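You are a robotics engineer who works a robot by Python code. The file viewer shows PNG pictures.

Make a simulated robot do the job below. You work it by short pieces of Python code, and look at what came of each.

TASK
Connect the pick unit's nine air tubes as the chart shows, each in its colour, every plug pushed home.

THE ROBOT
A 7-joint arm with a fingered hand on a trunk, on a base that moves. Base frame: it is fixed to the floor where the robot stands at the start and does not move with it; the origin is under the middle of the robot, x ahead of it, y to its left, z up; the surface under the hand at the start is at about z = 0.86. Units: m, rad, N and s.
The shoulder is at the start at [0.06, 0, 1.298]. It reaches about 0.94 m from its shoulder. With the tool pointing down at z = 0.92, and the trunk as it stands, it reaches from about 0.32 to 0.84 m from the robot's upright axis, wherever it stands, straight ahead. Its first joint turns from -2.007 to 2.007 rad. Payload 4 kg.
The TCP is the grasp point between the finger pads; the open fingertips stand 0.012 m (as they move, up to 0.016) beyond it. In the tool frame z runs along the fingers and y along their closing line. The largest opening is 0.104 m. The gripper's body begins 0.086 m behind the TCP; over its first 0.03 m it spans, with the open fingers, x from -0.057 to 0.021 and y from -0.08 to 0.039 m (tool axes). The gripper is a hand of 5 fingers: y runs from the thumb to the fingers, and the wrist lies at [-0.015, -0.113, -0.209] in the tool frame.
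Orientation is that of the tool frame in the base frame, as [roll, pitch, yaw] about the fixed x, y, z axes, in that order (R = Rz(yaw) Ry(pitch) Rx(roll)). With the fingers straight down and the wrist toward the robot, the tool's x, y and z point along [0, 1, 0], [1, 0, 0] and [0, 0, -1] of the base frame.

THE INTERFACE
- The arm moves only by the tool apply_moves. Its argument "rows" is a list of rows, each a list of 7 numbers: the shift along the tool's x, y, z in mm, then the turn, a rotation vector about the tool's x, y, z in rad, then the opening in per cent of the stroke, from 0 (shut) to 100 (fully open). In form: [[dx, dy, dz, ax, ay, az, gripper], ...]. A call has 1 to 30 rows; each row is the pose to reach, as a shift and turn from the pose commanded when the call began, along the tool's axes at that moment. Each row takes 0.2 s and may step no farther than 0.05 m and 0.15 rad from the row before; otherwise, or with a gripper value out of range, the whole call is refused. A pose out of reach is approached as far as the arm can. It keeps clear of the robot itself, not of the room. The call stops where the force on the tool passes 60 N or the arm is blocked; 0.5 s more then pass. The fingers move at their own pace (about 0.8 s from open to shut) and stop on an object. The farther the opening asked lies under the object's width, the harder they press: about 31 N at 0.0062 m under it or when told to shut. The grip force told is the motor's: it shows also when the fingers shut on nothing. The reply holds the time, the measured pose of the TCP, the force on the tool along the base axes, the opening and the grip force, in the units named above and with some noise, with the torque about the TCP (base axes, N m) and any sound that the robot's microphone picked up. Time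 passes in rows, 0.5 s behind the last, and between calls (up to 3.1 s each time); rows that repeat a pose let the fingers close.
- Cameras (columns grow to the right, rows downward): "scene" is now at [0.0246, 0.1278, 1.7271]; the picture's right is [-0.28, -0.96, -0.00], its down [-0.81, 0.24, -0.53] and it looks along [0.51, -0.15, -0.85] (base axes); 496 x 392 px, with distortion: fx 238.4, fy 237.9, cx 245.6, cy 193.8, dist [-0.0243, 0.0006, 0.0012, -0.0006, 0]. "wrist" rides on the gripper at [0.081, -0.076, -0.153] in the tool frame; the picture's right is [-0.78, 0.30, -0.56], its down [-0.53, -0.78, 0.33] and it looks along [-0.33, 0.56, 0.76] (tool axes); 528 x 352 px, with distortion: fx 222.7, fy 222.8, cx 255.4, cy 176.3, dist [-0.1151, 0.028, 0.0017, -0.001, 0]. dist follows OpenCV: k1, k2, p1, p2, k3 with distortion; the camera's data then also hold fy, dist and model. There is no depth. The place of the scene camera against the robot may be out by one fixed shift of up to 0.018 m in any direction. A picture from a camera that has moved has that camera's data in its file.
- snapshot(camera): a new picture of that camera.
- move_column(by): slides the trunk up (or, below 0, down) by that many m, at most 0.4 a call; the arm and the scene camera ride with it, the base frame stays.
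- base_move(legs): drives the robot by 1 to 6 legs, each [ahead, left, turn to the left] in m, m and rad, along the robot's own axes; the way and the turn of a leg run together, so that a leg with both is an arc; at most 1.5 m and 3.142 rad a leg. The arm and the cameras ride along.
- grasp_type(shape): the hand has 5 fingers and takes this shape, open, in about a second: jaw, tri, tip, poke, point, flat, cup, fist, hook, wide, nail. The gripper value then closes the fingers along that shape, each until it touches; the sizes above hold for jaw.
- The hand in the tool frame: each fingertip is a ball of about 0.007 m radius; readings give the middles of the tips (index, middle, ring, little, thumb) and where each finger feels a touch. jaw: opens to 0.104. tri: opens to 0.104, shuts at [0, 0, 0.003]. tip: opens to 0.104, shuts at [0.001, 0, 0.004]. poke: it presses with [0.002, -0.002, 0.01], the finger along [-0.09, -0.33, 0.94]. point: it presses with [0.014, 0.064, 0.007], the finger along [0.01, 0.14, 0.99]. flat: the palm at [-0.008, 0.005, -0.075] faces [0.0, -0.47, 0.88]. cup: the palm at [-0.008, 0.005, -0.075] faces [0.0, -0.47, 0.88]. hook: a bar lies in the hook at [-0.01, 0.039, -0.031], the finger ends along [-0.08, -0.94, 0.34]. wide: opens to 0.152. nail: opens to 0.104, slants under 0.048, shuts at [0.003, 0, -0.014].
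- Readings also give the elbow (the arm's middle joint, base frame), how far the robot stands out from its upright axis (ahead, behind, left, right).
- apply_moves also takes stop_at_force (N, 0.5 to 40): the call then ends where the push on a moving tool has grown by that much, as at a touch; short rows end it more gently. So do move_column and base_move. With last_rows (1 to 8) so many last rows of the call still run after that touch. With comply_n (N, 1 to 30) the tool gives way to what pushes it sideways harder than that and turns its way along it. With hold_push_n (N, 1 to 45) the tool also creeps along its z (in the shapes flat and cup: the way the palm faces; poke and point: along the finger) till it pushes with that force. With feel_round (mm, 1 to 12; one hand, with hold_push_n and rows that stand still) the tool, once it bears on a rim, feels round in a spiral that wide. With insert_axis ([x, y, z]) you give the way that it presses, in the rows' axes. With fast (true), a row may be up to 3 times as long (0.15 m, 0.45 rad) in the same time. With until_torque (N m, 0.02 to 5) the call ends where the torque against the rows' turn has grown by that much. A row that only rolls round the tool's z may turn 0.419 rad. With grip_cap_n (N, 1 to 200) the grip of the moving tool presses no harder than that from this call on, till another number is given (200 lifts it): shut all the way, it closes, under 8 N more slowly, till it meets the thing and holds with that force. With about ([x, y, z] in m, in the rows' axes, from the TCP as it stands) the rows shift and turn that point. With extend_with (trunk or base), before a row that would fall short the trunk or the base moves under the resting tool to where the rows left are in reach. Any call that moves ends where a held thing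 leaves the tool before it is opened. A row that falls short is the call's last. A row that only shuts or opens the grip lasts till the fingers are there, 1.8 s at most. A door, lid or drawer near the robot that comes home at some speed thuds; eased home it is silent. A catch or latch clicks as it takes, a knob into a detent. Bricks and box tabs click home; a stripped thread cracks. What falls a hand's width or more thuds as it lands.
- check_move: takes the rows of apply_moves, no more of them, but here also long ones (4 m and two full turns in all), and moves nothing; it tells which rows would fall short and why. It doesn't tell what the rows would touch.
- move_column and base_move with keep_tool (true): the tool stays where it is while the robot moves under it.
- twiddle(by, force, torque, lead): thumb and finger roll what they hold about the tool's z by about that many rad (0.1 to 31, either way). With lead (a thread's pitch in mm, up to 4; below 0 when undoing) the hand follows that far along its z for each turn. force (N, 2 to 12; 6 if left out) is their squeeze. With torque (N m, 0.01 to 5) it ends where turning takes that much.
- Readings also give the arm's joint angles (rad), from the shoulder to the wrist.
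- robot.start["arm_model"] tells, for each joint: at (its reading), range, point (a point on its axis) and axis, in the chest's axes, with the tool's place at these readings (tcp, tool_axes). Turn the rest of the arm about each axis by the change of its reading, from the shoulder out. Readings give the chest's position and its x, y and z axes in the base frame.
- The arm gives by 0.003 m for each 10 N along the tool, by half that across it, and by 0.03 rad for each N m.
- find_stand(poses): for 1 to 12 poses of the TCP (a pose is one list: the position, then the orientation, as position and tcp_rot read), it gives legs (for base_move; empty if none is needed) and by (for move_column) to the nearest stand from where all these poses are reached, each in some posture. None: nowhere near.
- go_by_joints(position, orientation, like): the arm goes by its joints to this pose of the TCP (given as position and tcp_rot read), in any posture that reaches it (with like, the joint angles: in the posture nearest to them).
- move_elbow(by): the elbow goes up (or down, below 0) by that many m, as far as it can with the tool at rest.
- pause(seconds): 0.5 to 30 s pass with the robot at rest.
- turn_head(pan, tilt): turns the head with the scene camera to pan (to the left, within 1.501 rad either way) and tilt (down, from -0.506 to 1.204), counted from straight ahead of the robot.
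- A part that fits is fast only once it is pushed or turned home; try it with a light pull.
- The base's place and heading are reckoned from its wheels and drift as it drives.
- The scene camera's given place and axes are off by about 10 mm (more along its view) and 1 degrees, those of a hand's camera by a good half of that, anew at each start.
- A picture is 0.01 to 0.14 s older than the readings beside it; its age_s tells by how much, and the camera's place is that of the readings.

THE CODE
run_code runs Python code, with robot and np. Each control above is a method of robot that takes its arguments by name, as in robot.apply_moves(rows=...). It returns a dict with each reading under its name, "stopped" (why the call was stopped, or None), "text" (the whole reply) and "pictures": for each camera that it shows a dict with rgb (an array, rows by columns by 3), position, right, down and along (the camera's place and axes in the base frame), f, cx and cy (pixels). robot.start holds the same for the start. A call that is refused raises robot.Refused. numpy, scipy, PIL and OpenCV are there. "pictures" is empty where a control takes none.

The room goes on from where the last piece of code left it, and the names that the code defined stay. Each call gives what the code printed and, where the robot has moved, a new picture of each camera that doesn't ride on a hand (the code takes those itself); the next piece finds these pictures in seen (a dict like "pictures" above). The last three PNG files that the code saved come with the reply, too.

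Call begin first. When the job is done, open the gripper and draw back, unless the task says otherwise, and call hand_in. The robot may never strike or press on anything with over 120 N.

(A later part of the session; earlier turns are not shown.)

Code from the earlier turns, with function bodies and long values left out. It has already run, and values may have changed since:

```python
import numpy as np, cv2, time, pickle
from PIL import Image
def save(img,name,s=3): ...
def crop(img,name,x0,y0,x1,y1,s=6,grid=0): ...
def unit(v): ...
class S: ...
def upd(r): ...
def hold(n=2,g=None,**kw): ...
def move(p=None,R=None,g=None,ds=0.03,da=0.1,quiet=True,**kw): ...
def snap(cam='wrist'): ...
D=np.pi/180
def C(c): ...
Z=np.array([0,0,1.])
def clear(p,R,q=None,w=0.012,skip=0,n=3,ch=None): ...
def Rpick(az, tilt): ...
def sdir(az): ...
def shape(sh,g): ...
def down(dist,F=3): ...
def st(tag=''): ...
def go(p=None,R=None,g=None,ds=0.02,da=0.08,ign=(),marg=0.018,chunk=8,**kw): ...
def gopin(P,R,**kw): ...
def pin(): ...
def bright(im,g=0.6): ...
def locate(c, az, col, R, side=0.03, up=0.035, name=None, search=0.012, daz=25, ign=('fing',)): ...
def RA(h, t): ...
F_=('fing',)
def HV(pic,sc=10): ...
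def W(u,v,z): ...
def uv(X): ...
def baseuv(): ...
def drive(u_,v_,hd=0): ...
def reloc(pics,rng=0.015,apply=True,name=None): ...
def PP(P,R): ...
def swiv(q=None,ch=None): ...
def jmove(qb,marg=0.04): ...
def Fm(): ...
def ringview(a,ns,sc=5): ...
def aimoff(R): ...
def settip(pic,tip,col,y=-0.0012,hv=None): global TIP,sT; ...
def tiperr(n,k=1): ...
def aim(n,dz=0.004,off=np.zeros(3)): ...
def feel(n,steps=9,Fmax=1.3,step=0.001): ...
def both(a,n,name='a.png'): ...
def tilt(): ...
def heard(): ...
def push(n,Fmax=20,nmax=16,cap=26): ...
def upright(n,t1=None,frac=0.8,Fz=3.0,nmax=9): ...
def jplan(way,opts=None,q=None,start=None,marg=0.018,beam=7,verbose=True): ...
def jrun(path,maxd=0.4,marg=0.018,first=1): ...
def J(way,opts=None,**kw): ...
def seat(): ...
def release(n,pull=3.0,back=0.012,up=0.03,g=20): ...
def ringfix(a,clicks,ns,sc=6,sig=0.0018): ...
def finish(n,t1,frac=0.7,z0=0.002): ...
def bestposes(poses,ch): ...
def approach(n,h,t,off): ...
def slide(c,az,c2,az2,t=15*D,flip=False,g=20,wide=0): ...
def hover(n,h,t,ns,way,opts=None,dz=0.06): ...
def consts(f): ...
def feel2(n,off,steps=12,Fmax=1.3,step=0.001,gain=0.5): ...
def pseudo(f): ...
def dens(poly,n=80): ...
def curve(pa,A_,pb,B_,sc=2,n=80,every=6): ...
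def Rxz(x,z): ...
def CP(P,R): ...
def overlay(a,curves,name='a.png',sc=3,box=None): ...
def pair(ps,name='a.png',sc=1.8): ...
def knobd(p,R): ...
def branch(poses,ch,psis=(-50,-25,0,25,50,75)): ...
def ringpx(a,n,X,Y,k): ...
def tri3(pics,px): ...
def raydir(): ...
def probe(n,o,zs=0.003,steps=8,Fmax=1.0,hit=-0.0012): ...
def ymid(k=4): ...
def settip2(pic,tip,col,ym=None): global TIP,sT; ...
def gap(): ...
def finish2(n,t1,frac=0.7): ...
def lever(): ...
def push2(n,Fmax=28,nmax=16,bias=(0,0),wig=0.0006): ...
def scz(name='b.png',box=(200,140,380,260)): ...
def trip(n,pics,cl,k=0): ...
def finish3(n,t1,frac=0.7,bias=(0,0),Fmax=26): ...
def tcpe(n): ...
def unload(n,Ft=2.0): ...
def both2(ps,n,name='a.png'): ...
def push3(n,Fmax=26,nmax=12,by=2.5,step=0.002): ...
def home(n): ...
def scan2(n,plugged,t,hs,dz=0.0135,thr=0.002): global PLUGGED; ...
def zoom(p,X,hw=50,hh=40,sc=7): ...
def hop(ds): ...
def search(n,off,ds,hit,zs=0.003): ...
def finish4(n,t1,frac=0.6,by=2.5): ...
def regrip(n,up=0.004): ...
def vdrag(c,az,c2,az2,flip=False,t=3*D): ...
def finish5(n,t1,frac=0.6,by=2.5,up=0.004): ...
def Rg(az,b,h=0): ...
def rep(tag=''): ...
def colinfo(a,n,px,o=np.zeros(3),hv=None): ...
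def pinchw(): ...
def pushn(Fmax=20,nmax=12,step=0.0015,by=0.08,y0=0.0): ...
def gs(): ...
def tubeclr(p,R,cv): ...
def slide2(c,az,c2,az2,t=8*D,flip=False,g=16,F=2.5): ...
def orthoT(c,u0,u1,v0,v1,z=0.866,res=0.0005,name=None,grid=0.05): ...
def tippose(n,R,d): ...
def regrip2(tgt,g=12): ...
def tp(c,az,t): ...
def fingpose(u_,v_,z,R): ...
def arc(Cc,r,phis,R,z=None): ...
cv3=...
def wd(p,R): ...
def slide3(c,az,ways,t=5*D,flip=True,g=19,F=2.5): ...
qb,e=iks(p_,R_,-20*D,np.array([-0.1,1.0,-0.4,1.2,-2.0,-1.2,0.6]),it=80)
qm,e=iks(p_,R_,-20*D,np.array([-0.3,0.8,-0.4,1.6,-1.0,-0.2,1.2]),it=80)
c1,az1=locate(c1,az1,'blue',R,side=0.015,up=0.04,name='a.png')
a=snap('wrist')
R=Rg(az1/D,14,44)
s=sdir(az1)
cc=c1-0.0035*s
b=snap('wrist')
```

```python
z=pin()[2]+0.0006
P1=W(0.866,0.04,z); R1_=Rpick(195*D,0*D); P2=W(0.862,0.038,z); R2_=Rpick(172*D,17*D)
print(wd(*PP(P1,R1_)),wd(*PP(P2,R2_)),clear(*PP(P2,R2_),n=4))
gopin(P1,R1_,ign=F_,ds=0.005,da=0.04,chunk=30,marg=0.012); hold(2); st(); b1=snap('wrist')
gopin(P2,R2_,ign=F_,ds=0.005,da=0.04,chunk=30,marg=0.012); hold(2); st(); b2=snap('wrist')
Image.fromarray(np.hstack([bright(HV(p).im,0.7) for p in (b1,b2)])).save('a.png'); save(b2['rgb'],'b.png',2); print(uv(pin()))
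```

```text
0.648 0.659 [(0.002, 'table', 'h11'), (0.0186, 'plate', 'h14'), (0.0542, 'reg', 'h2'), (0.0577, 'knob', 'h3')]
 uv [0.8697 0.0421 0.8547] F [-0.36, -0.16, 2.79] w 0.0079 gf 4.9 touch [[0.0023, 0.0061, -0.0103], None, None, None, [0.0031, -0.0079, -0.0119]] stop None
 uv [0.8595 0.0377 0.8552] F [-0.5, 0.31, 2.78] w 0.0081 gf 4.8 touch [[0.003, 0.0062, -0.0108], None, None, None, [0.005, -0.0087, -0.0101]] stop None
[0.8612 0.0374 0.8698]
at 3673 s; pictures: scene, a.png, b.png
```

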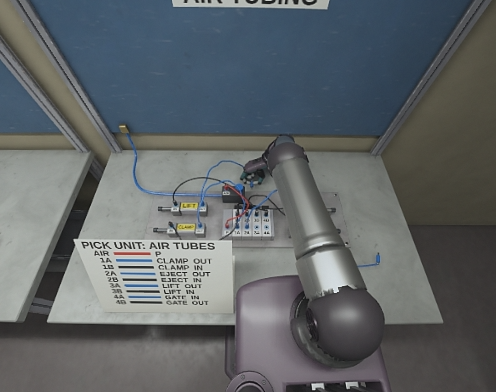

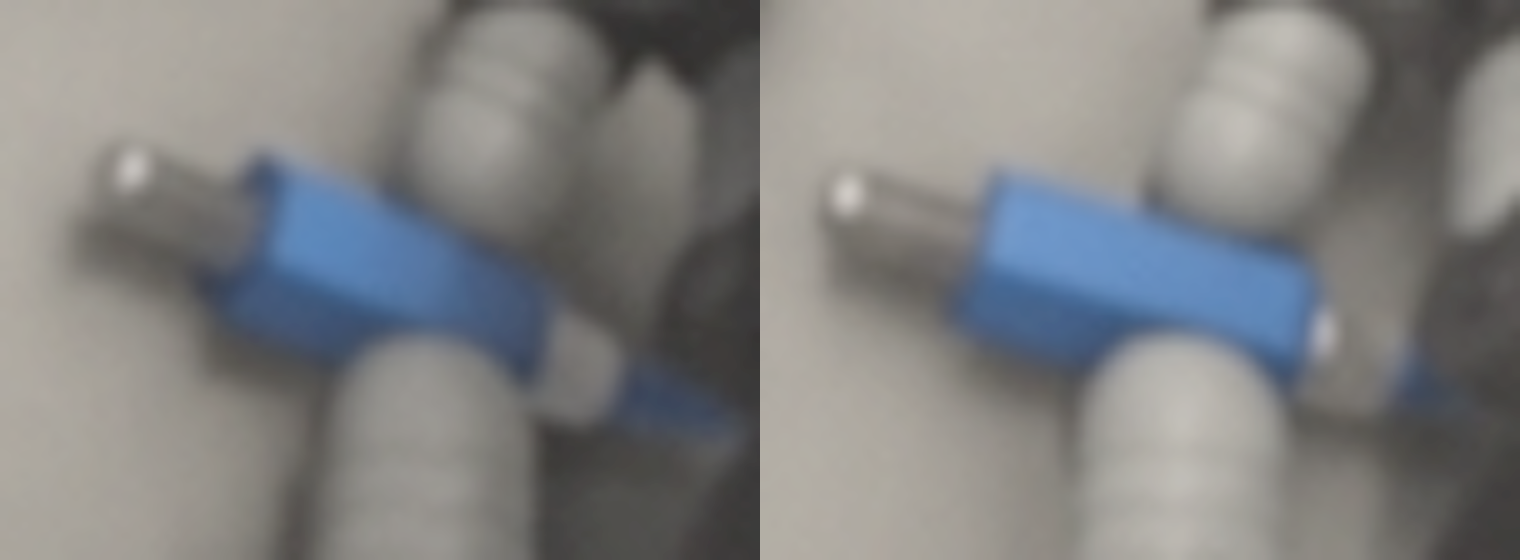

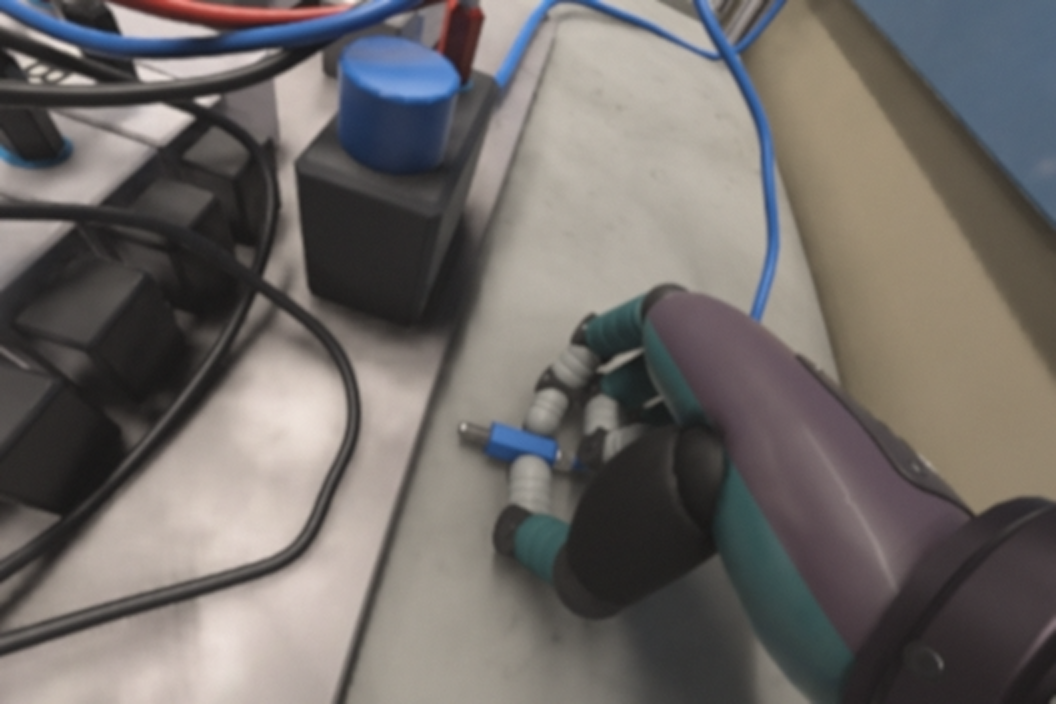

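```python
hold(2,0,grip_cap_n=8)
move(S.p+Z*0.012,ds=0.004); hold(4); st('up'); b0=snap('wrist')
gopin(W(0.862,0.038,0.90),Rpick(195*D,6*D),ign=F_,ds=0.005,da=0.04,chunk=30,marg=0.012); hold(2); st(); b1=snap('wrist')
seat(); hold(1,0,grip_cap_n=22); hold(3); gs(); b2=snap('wrist')
Image.fromarray(np.hstack([bright(HV(p).im,0.7) for p in (b0,b1,b2)])).resize((1710,420)).save('a.png'); Image.fromarray(bright(HV(b2).im,0.7)).save('c.png'); save(b2['rgb'],'b.png',2); print(uv(pin()))
```

```text
up uv [0.8593 0.0366 0.866 ] F [-0.1, 0.4, -0.32] w 0.0077 gf 4.0 touch [[0.002, 0.0048, -0.0112], None, None, None, [0.0041, -0.0084, -0.0108]] stop None
 uv [0.8628 0.0395 0.8862] F [0.04, 0.15, -0.2] w 0.0078 gf 3.2 touch [[0.0013, 0.0053, -0.0099], None, None, None, [0.0029, -0.0081, -0.0114]] stop None
seated uv [0.863  0.0394 0.8862] F [0.1, 0.01, -0.17] w 0.0055 gf 7.4 touch [[0.0005, 0.0041, -0.0103], None, None, None, [0.0045, -0.0078, -0.0105]] stop None
  grip ([0.0017, 0.0044, -0.0089], [0.0034, -0.0085, -0.0106]) 0.0222 10.5
[0.862  0.0392 0.9009]
at 3685 s; pictures: scene, a.png, c.png, b.png
```

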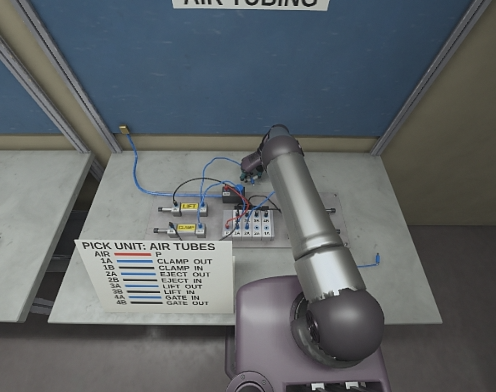

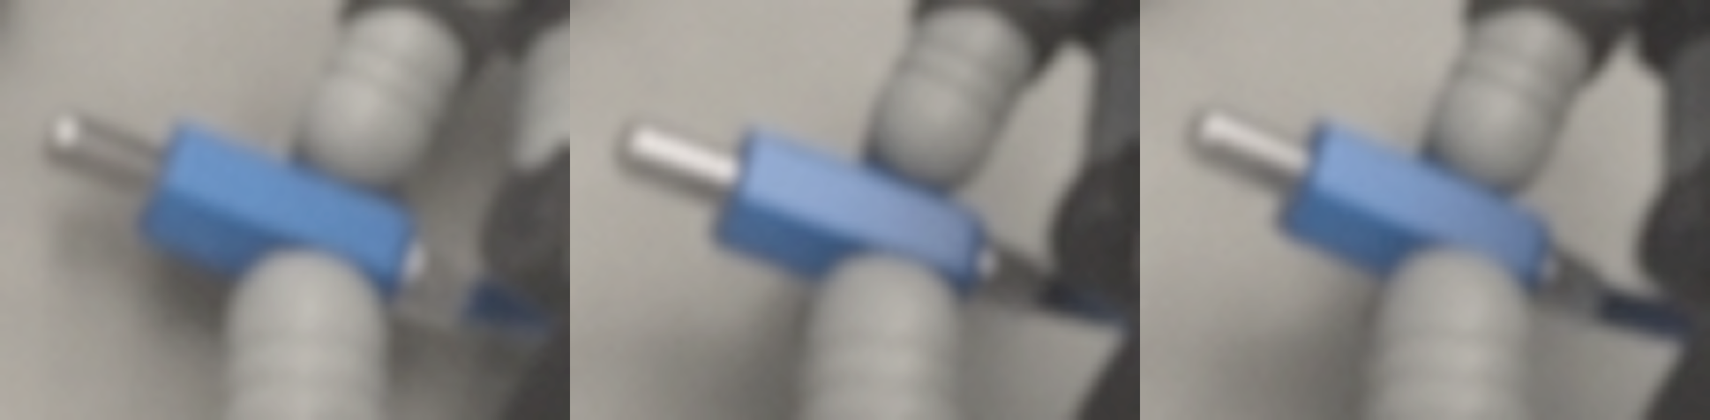

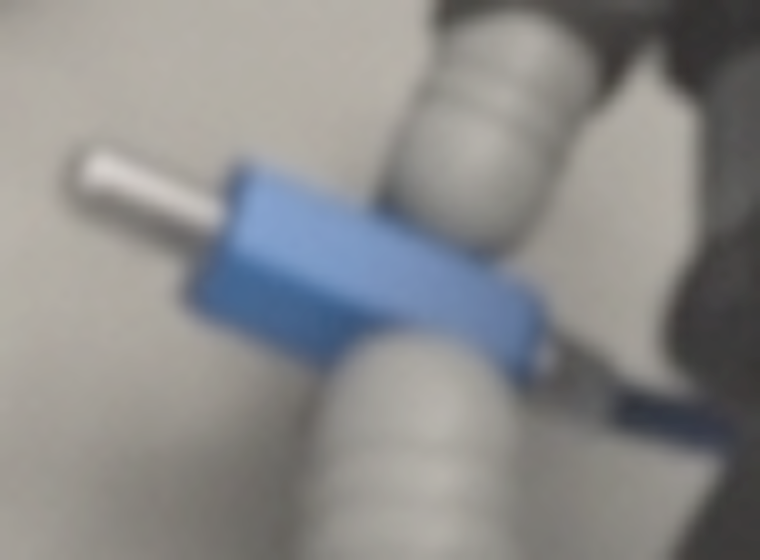

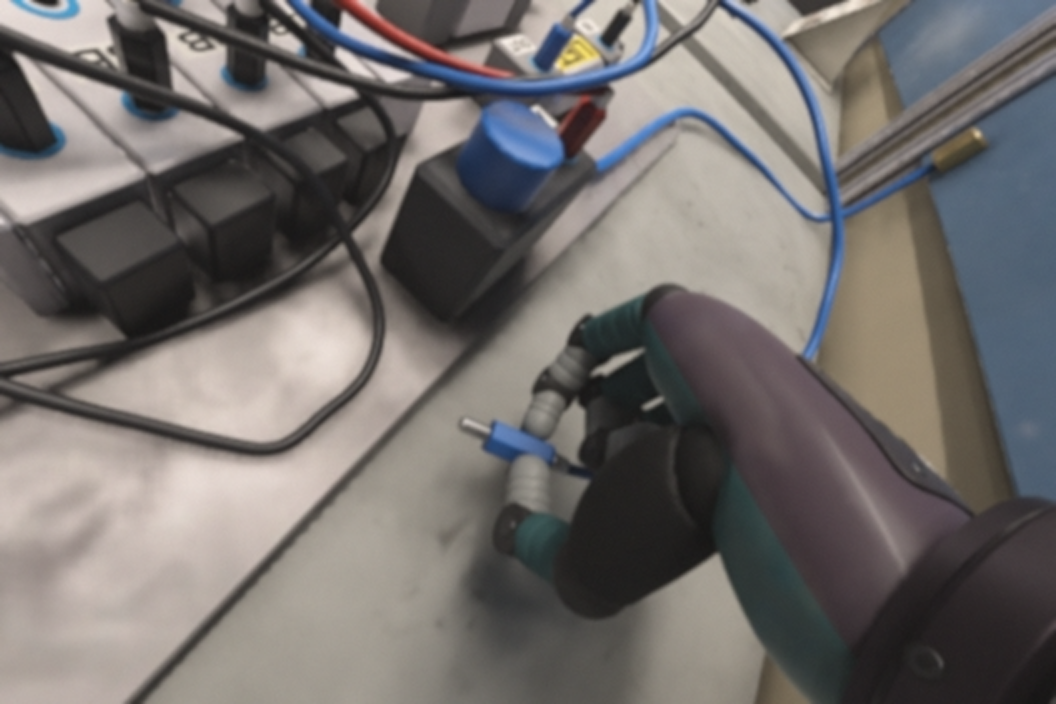

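```python
settip2(b2,(68,172),(615,400))
J([PP(W(0.862,0.04,0.97),Rpick(195*D,0)),PP(W(0.85,0.06,1.06),RA(17*D,20*D)),PP(W(0.83,0.08,1.12),RA(22*D,40*D))],[(-25,),(-25,-10),(-25,-10,0)])
st(); gs()
upd(robot.move_column(by=0.04)); st(); gs()
a=snap('wrist'); sc_=snap('scene'); save(a['rgb'],'b.png',2); crop(sc_['rgb'],'c.png',130,90,370,260,5)
```

```text
ym -0.0022 TIP [ 0.0303 -0.0019 -0.0011] theta 69.2 len 0.0451 axis z -0.0114
plan psi [-28. -25. -25. -10.] clr (0.056, 'knob', 'h6', 0) lim 0.67 q1 [-0.21  0.78 -0.25  1.69 -1.67 -1.   -0.08]
 uv [0.8413 0.0837 1.1102] F [0.7, 0.2, 0.3] w 0.006 gf 9.2 touch [[0.0038, 0.0045, -0.0086], None, None, None, [0.0027, -0.007, -0.0113]] stop None
  grip ([0.0038, 0.0045, -0.0086], [0.0027, -0.007, -0.0113]) 0.0227 9.2
 uv [0.8407 0.083  1.151 ] F [-0.1, -0.4, -0.8] w 0.006 gf 9.8 touch [[0.003, 0.0041, -0.0093], None, None, None, [0.003, -0.0074, -0.0112]] stop None
  grip ([0.003, 0.0041, -0.0093], [0.003, -0.0074, -0.0112]) 0.0211 9.8
at 3692 s; pictures: scene, b.png, c.png
```

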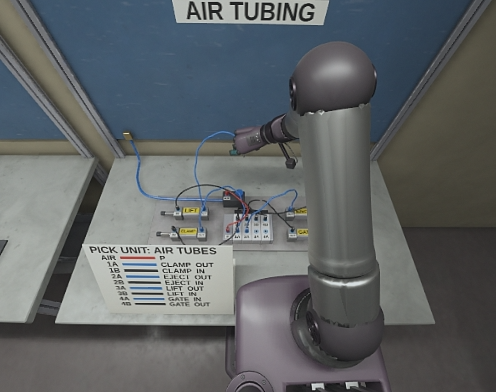

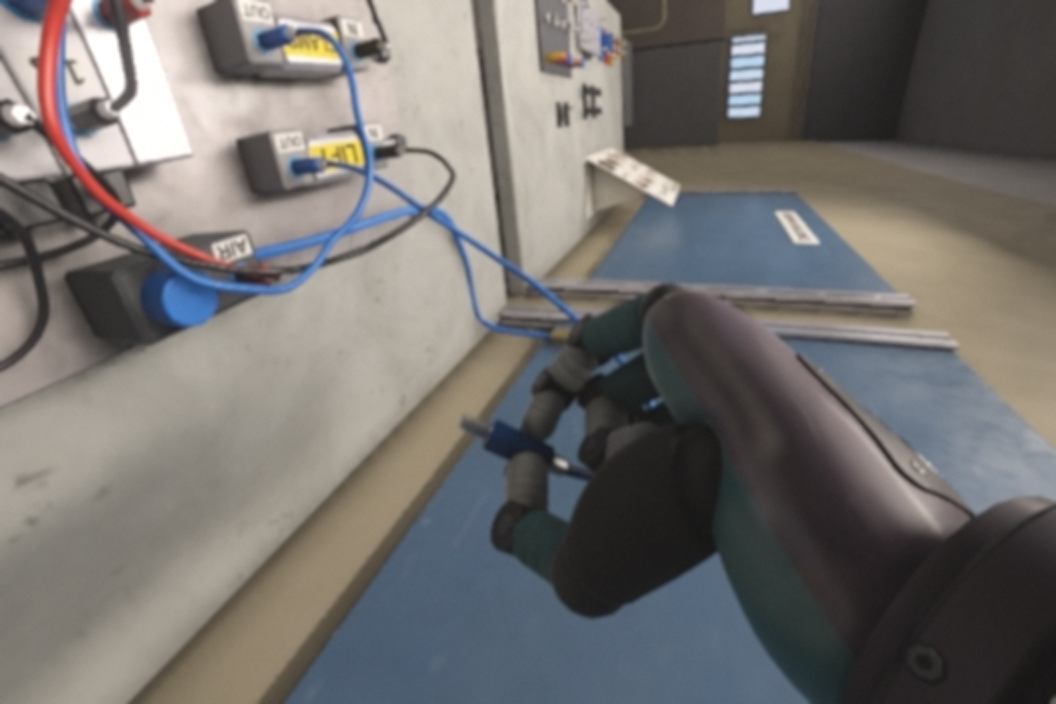

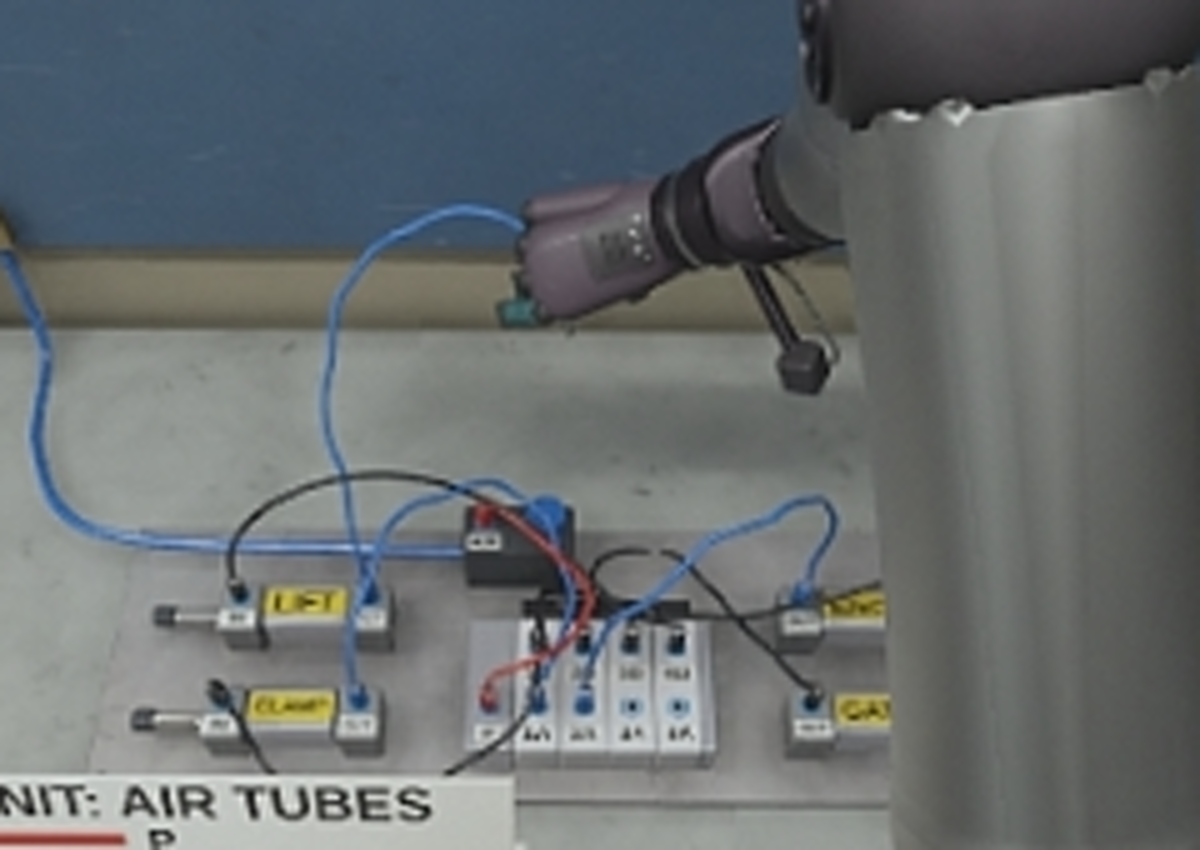

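```python
drive(0.155,-0.09); st(); print(uv(pin()))
J([PP(W(0.80,0.11,1.16),RA(28*D,46*D))],[(0,-10)])
drive(0.06,-0.10); st(); print(baseuv(), uv(pin())); gs()
hold(3); v0=snap('wrist'); sc_=snap('scene'); save(v0['rgb'],'b.png',2); crop(sc_['rgb'],'c.png',130,70,370,240,5)
```

```text
base (array([ 0.1556, -0.0868]), np.float64(0.006553752442619076)) None
 uv [0.7522 0.0777 1.1512] F [0.0, -0.2, -0.2] w 0.006 gf 9.7 touch [[0.0035, 0.0039, -0.0094], None, None, None, [0.0025, -0.0069, -0.011]] stop None
[0.7417 0.0735 1.1606]
plan psi [-10. -10.] clr (0.1532, 'self', '', 1) lim 0.95 q1 [-0.21  0.92 -0.22  1.43 -1.68 -1.05 -0.08]
base (array([ 0.0597, -0.106 ]), np.float64(0.0035537524426190736)) None
 uv [0.7169 0.1043 1.152 ] F [-0.3, 0.6, 0.1] w 0.005 gf 9.7 touch [[0.0016, 0.004, -0.0084], None, None, None, [0.0016, -0.0073, -0.0093]] stop None
(array([ 0.0597, -0.106 ]), np.float64(0.0035537524426190736)) [0.7061 0.0985 1.1602]
  grip ([0.0016, 0.004, -0.0084], [0.0016, -0.0073, -0.0093]) 0.0221 9.7
at 3698 s; pictures: scene, b.png, c.png
```

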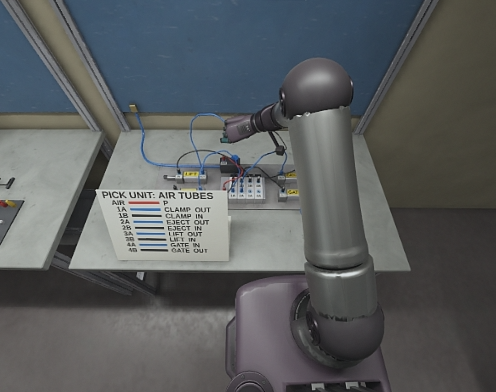

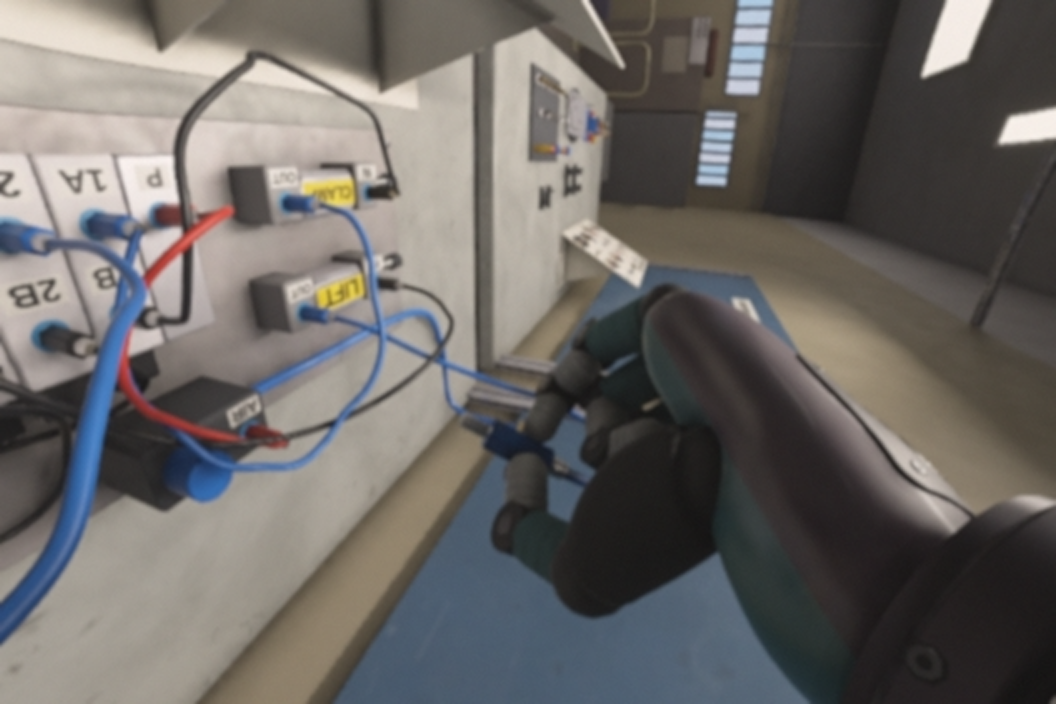

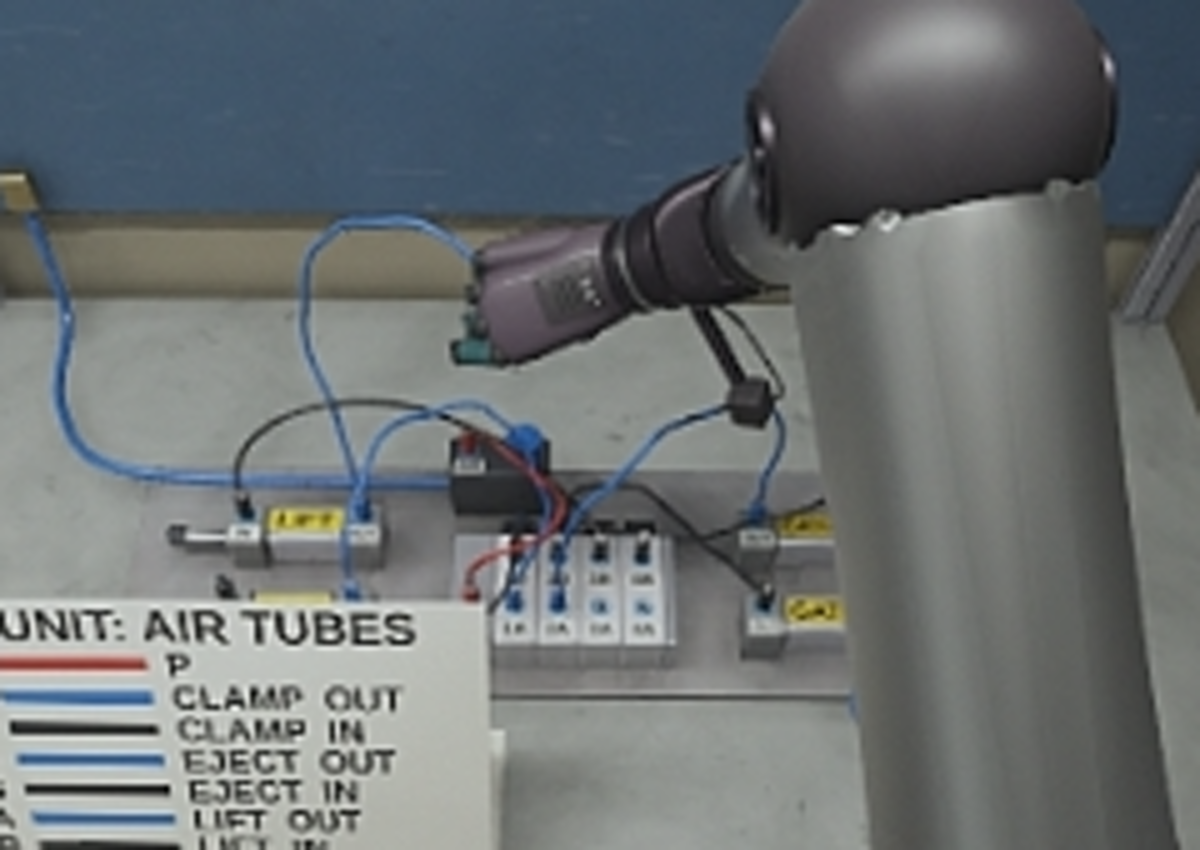

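```python
Image.fromarray(np.hstack([bright(HV(p).im,0.6) for p in (a,v0)])).save('a.png')
n='3A'
R=RA(33*D,72*D); hh=unit(R[:,2]*[1,1,0]); yh=R[:,1].copy()
way=[PP(W(0.65,0.085,1.135),RA(30*D,48*D)),PP(W(0.61,0.06,1.10),RA(33*D,52*D)),PP(W(0.595,0.04,1.05),RA(33*D,60*D)),tippose(n,RA(33*D,70*D),-hh*0.03-yh*0.005+Z*0.04)]
for p_,R_ in way: print(uv(p_),tubeclr(p_,R_,cv3[:15]),clear(p_,R_,n=2))
p_,R_=tippose(n,R,Z*0.0); print(tubeclr(p_,R_,cv3[:15]),clear(p_,R_,n=2))
```

```text
[0.6608 0.0913 1.1272] (np.float64(0.058), 16, array([0.659, 0.002, 1.085])) [(0.0851, 'chart', 'h10'), (0.1614, 'gusset', 'h8')]
[0.6209 0.0671 1.0931] (np.float64(0.028), 14, array([0.655, 0.009, 1.078])) [(0.0547, 'chart', 'h9'), (0.1362, 'gusset', 'h6')]
[0.6066 0.0475 1.045 ] (np.float64(0.029), 14, array([0.647, 0.026, 1.061])) [(0.0654, 'chart', 'h34'), (0.1042, 'plug2A', 'h11')]
[0.6213 0.0156 0.9821] (np.float64(0.034), 1, array([0.63 , 0.053, 0.987])) [(0.0556, 'plug2A', 'h1'), (0.0598, 'plugGO', 'h18')]
(np.float64(0.013), 28, array([0.63 , 0.053, 0.987])) [(0.0123, 'plug2A', 'h1'), (0.0199, 'plug4B', 'h14')]
at 3698 s; pictures: a.png
```

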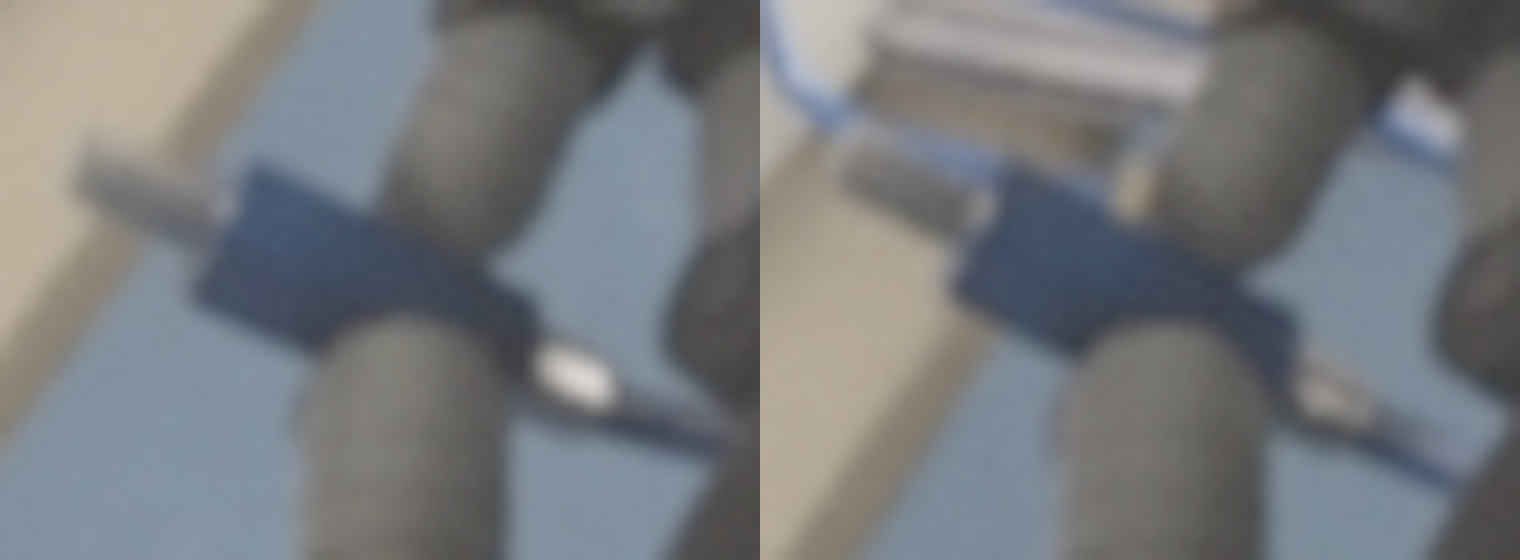

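```python
J(way[:1],[(0,-10)]); hold(4); v0=snap('wrist'); st()
J([PP(W(0.615,0.055,1.10),RA(33*D,52*D))],[(0,)]); hold(4); v1=snap('wrist'); st(); gs()
reloc([v0,v1],name='a.png')
pair([v0,v1],'b.png')
sc_=snap('scene'); crop(sc_['rgb'],'c.png',130,70,370,240,5)
```

```text
plan psi [-10.   0.] clr (0.0891, 'chart', 'h10', 1) lim 0.99 q1 [-0.04  0.86  0.    1.66 -1.7  -0.95 -0.32]
 uv [0.6599 0.0903 1.1262] F [0.17, 0.0, -0.18] w 0.005 gf 9.5 touch [[0.0006, 0.003, -0.0096], None, None, None, [0.0036, -0.0081, -0.01]] stop None
plan psi [-1.  0.] clr (0.0661, 'chart', 'h9', 1) lim 0.89 q1 [ 0.05  0.92  0.    1.76 -1.65 -1.03 -0.59]
 uv [0.6256 0.0629 1.0928] F [0.09, 0.04, -0.08] w 0.0051 gf 10.0 touch [[0.0007, 0.0039, -0.009], None, None, None, [0.0018, -0.0074, -0.0103]] stop None
  grip ([0.0007, 0.0039, -0.009], [0.0018, -0.0074, -0.0103]) 0.0225 10.0
reloc mm,mm,deg [-1.8891  0.5292 -0.8455] score 45.6 [[], ['3A', '4A']]
at 3703 s; pictures: scene, a.png, b.png, c.png
```

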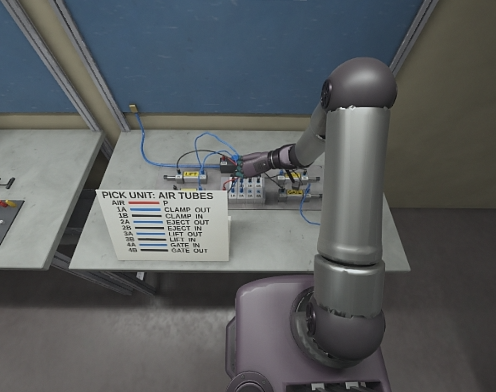

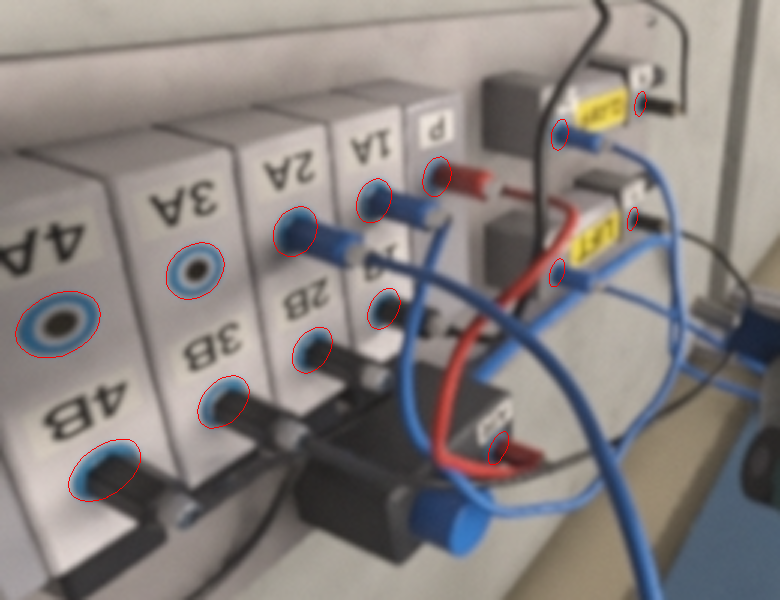

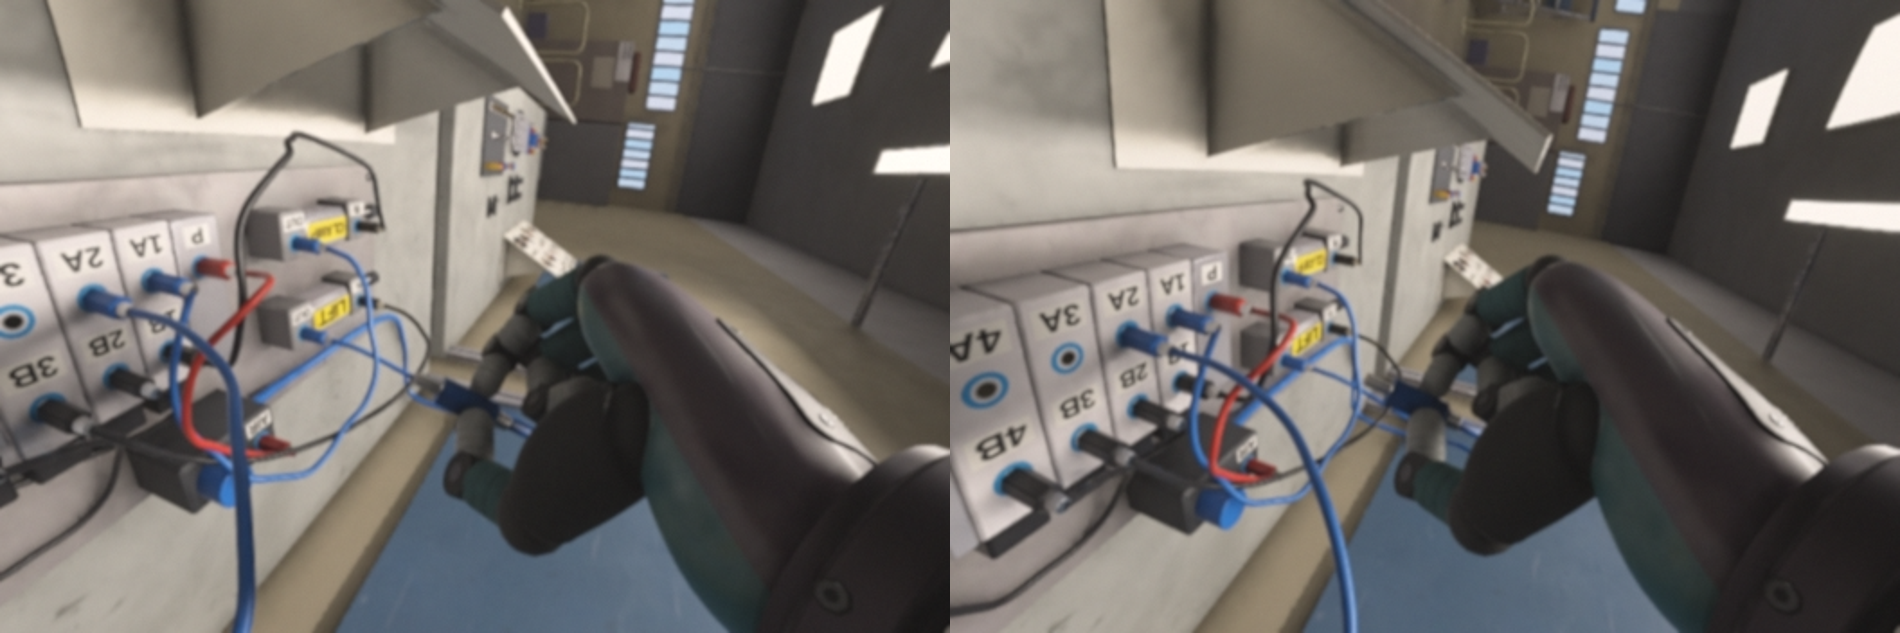

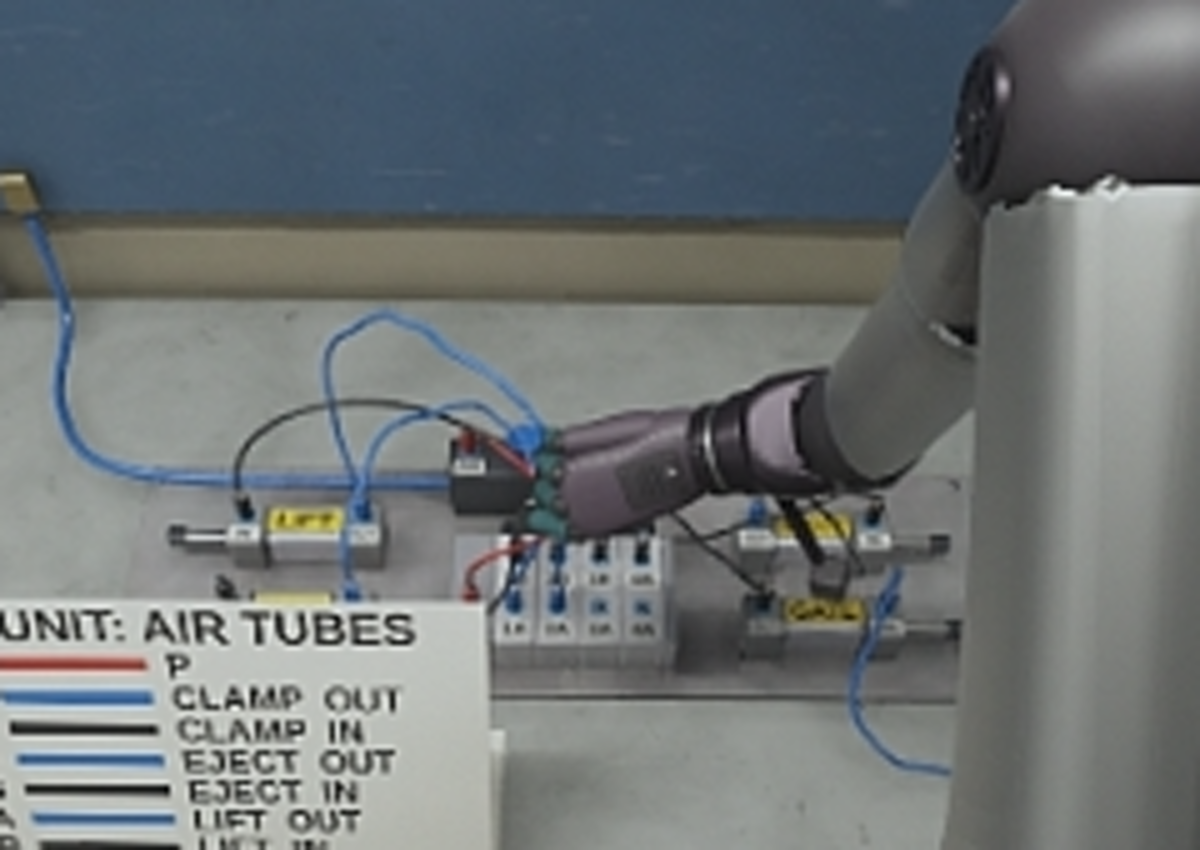

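```python
R=RA(33*D,72*D); hh=unit(R[:,2]*[1,1,0]); yh=R[:,1].copy()
J([PP(W(0.598,0.025,1.045),RA(33*D,58*D))],[(0,)]); hold(4); v2=snap('wrist'); st()
J([tippose(n,RA(33*D,68*D),-hh*0.03-yh*0.012+Z*0.04)],[(0,)])
hold(5,0,grip_cap_n=24); a=snap('wrist'); st(); gs(); print(swiv()/D)
Image.fromarray(np.hstack([bright(HV(p).im,0.6) for p in (v2,a)])).save('a.png')
save(a['rgb'],'b.png',2)
Image.fromarray(np.hstack([ringview(p,[n],6) for p in (v1,v2,a)])).save('c.png')
```

```text
plan psi [-1.  0.] clr (0.0739, 'chart', 'h27', 0) lim 0.87 q1 [ 0.13  1.08  0.    1.78 -1.55 -1.11 -0.9 ]
 uv [0.6092 0.0324 1.0385] F [0.11, -0.05, -0.36] w 0.0051 gf 10.4 touch [[0.0014, 0.0038, -0.0088], None, None, None, [0.0019, -0.0069, -0.0098]] stop None
plan psi [0. 0.] clr (0.0964, 'self', '', 1) lim 0.76 q1 [ 0.21  1.33  0.    1.61 -1.51 -1.25 -1.12]
 uv [0.6267 0.0107 0.9819] F [0.01, 0.08, -0.3] w 0.0051 gf 11.0 touch [[0.0008, 0.0034, -0.0076], None, None, None, [0.0015, -0.0081, -0.0106]] stop None
  grip ([0.0008, 0.0034, -0.0076], [0.0015, -0.0081, -0.0106]) 0.0225 11.0
0.613158423778221
at 3708 s; pictures: scene, a.png, b.png, c.png
```

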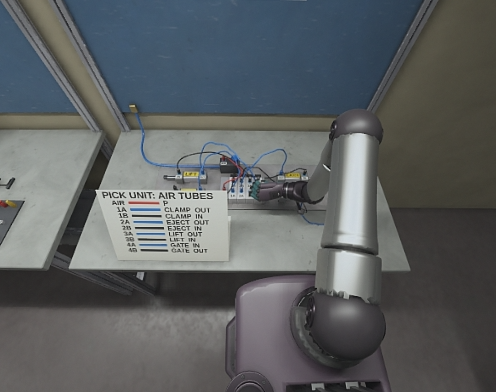

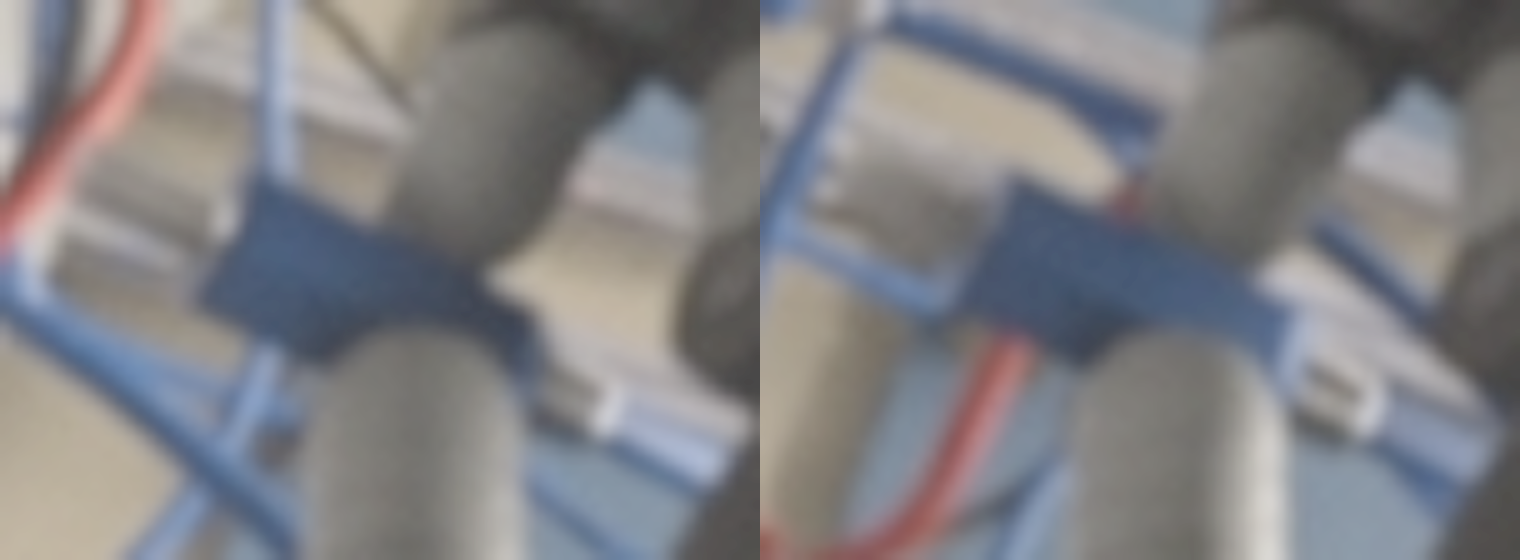

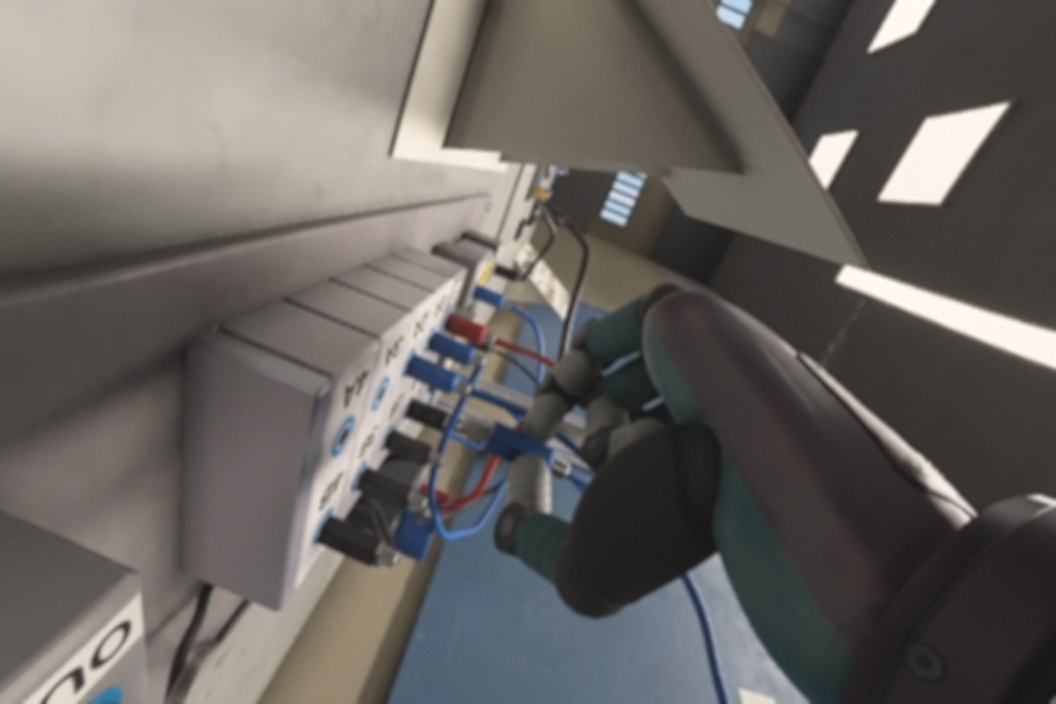

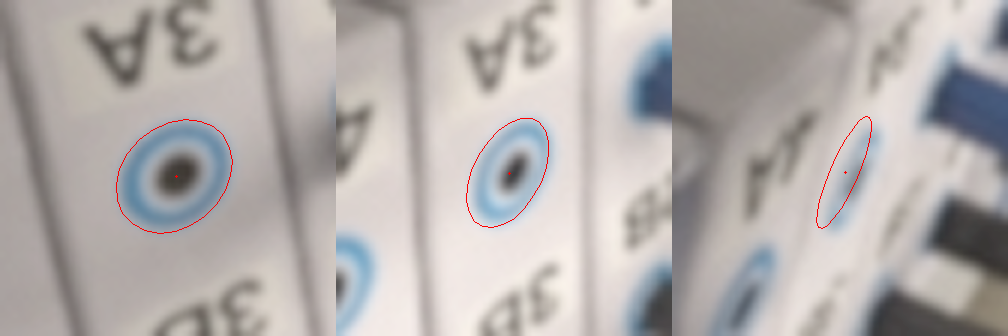

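```python
o3=trip(n,[v1,v2,a],[(177,175),(178,172),(181,178)])
settip2(a,(86,181),(617,412))
off=o3*[1,1,0]+raydir()*(-0.0015); hit=o3[2]-0.0015
R=RA(33*D,71*D)
go(*tippose(n,R,off-hh*0.012-yh*0.008+Z*0.02),ds=0.008,da=0.04,ign=F_,marg=0.014)
a=approach(n,33,71,off+Z*0.003); st(); gs()
save(a['rgb'],'c.png',2)
```

```text
3A off [-0.8 -0.9  1.6] [array([-0. ,  0.2]), array([-0.1,  0.4]), array([ 0.1, -0.6])]
ym -0.0023 TIP [ 0.0288 -0.002  -0.0015] theta 71.4 len 0.0445 axis z -0.0101
[(0.0185, 'plug2A', 'h1'), (0.0247, 'plug4B', 'h14'), (0.0312, 'manif', 'h3')]
 uv [0.641  0.032  0.9521] F [-0.09, -0.2, -0.35] w 0.0051 gf 11.2 touch [[0.0012, 0.0041, -0.0081], None, None, None, [0.0018, -0.0073, -0.0096]] stop None
  grip ([0.0012, 0.0041, -0.0081], [0.0018, -0.0073, -0.0096]) 0.0225 11.2
at 3712 s; pictures: scene, b.png, c.png
```

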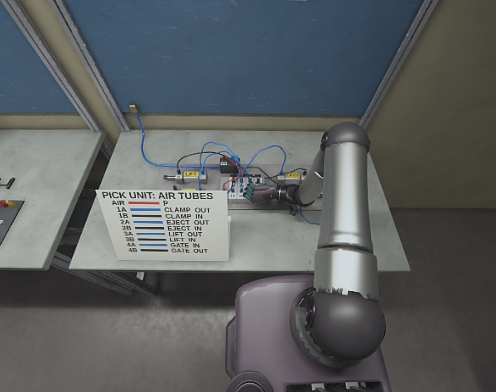

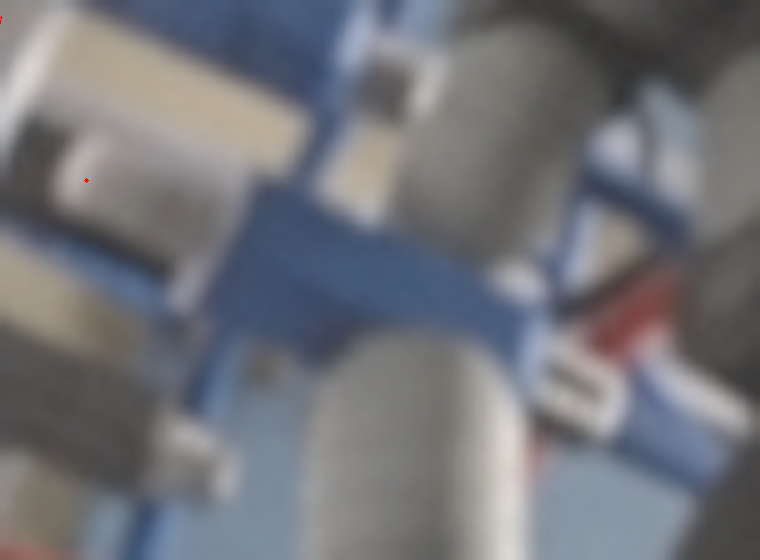

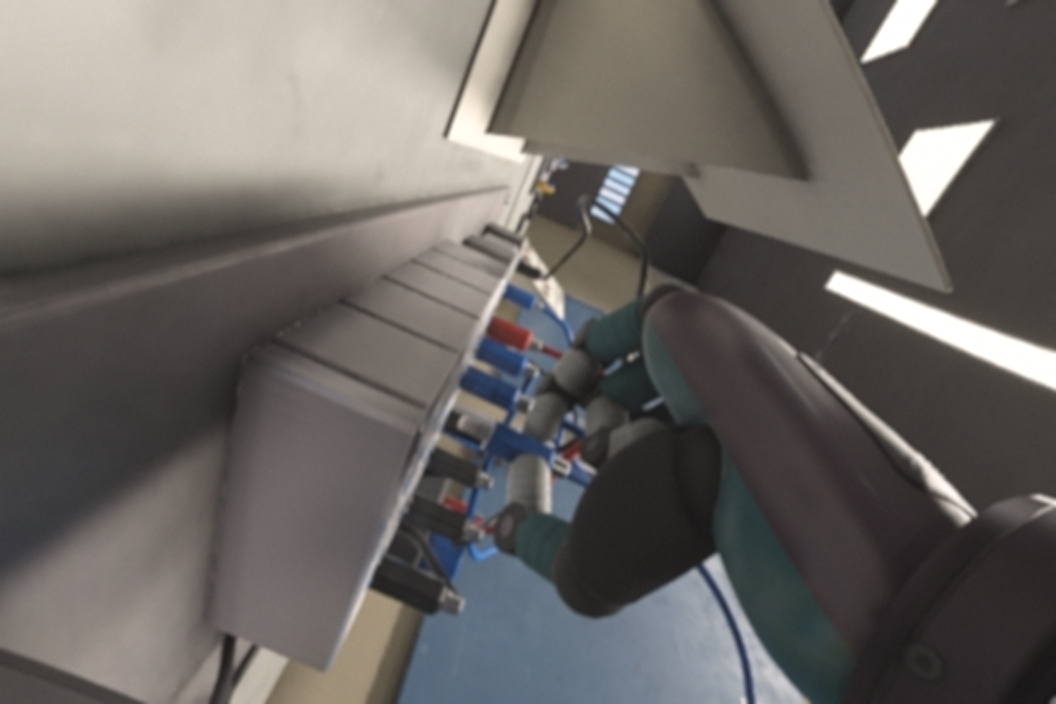

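```python
settip2(a,(84,188),(617,410))
ok,a=probe(n,off,zs=0.005,steps=10,hit=hit); print(ok); both(a,n)
```

```text
ym -0.0023 TIP [ 0.0283 -0.002  -0.0002] theta 69.2 len 0.0443 axis z -0.0098
aim err [0.9 0.5 0.1] F0 [ 0.41 -0.23 -0.58]
  feel cmd 4.0 [-0.7 -0.1  3.4] F [-0.  -0.  -0.5] gf 10.4 w 0.0051
  feel cmd 3.0 [0.3 0.2 2.6] F [ 0.1 -0.3  0. ] gf 10.7 w 0.0051
  feel cmd 2.0 [ 0.6 -0.5  1.7] F [0.1 0.  1.4] gf 10.8 w 0.0051
False
at 3719 s; pictures: scene, a.png
```

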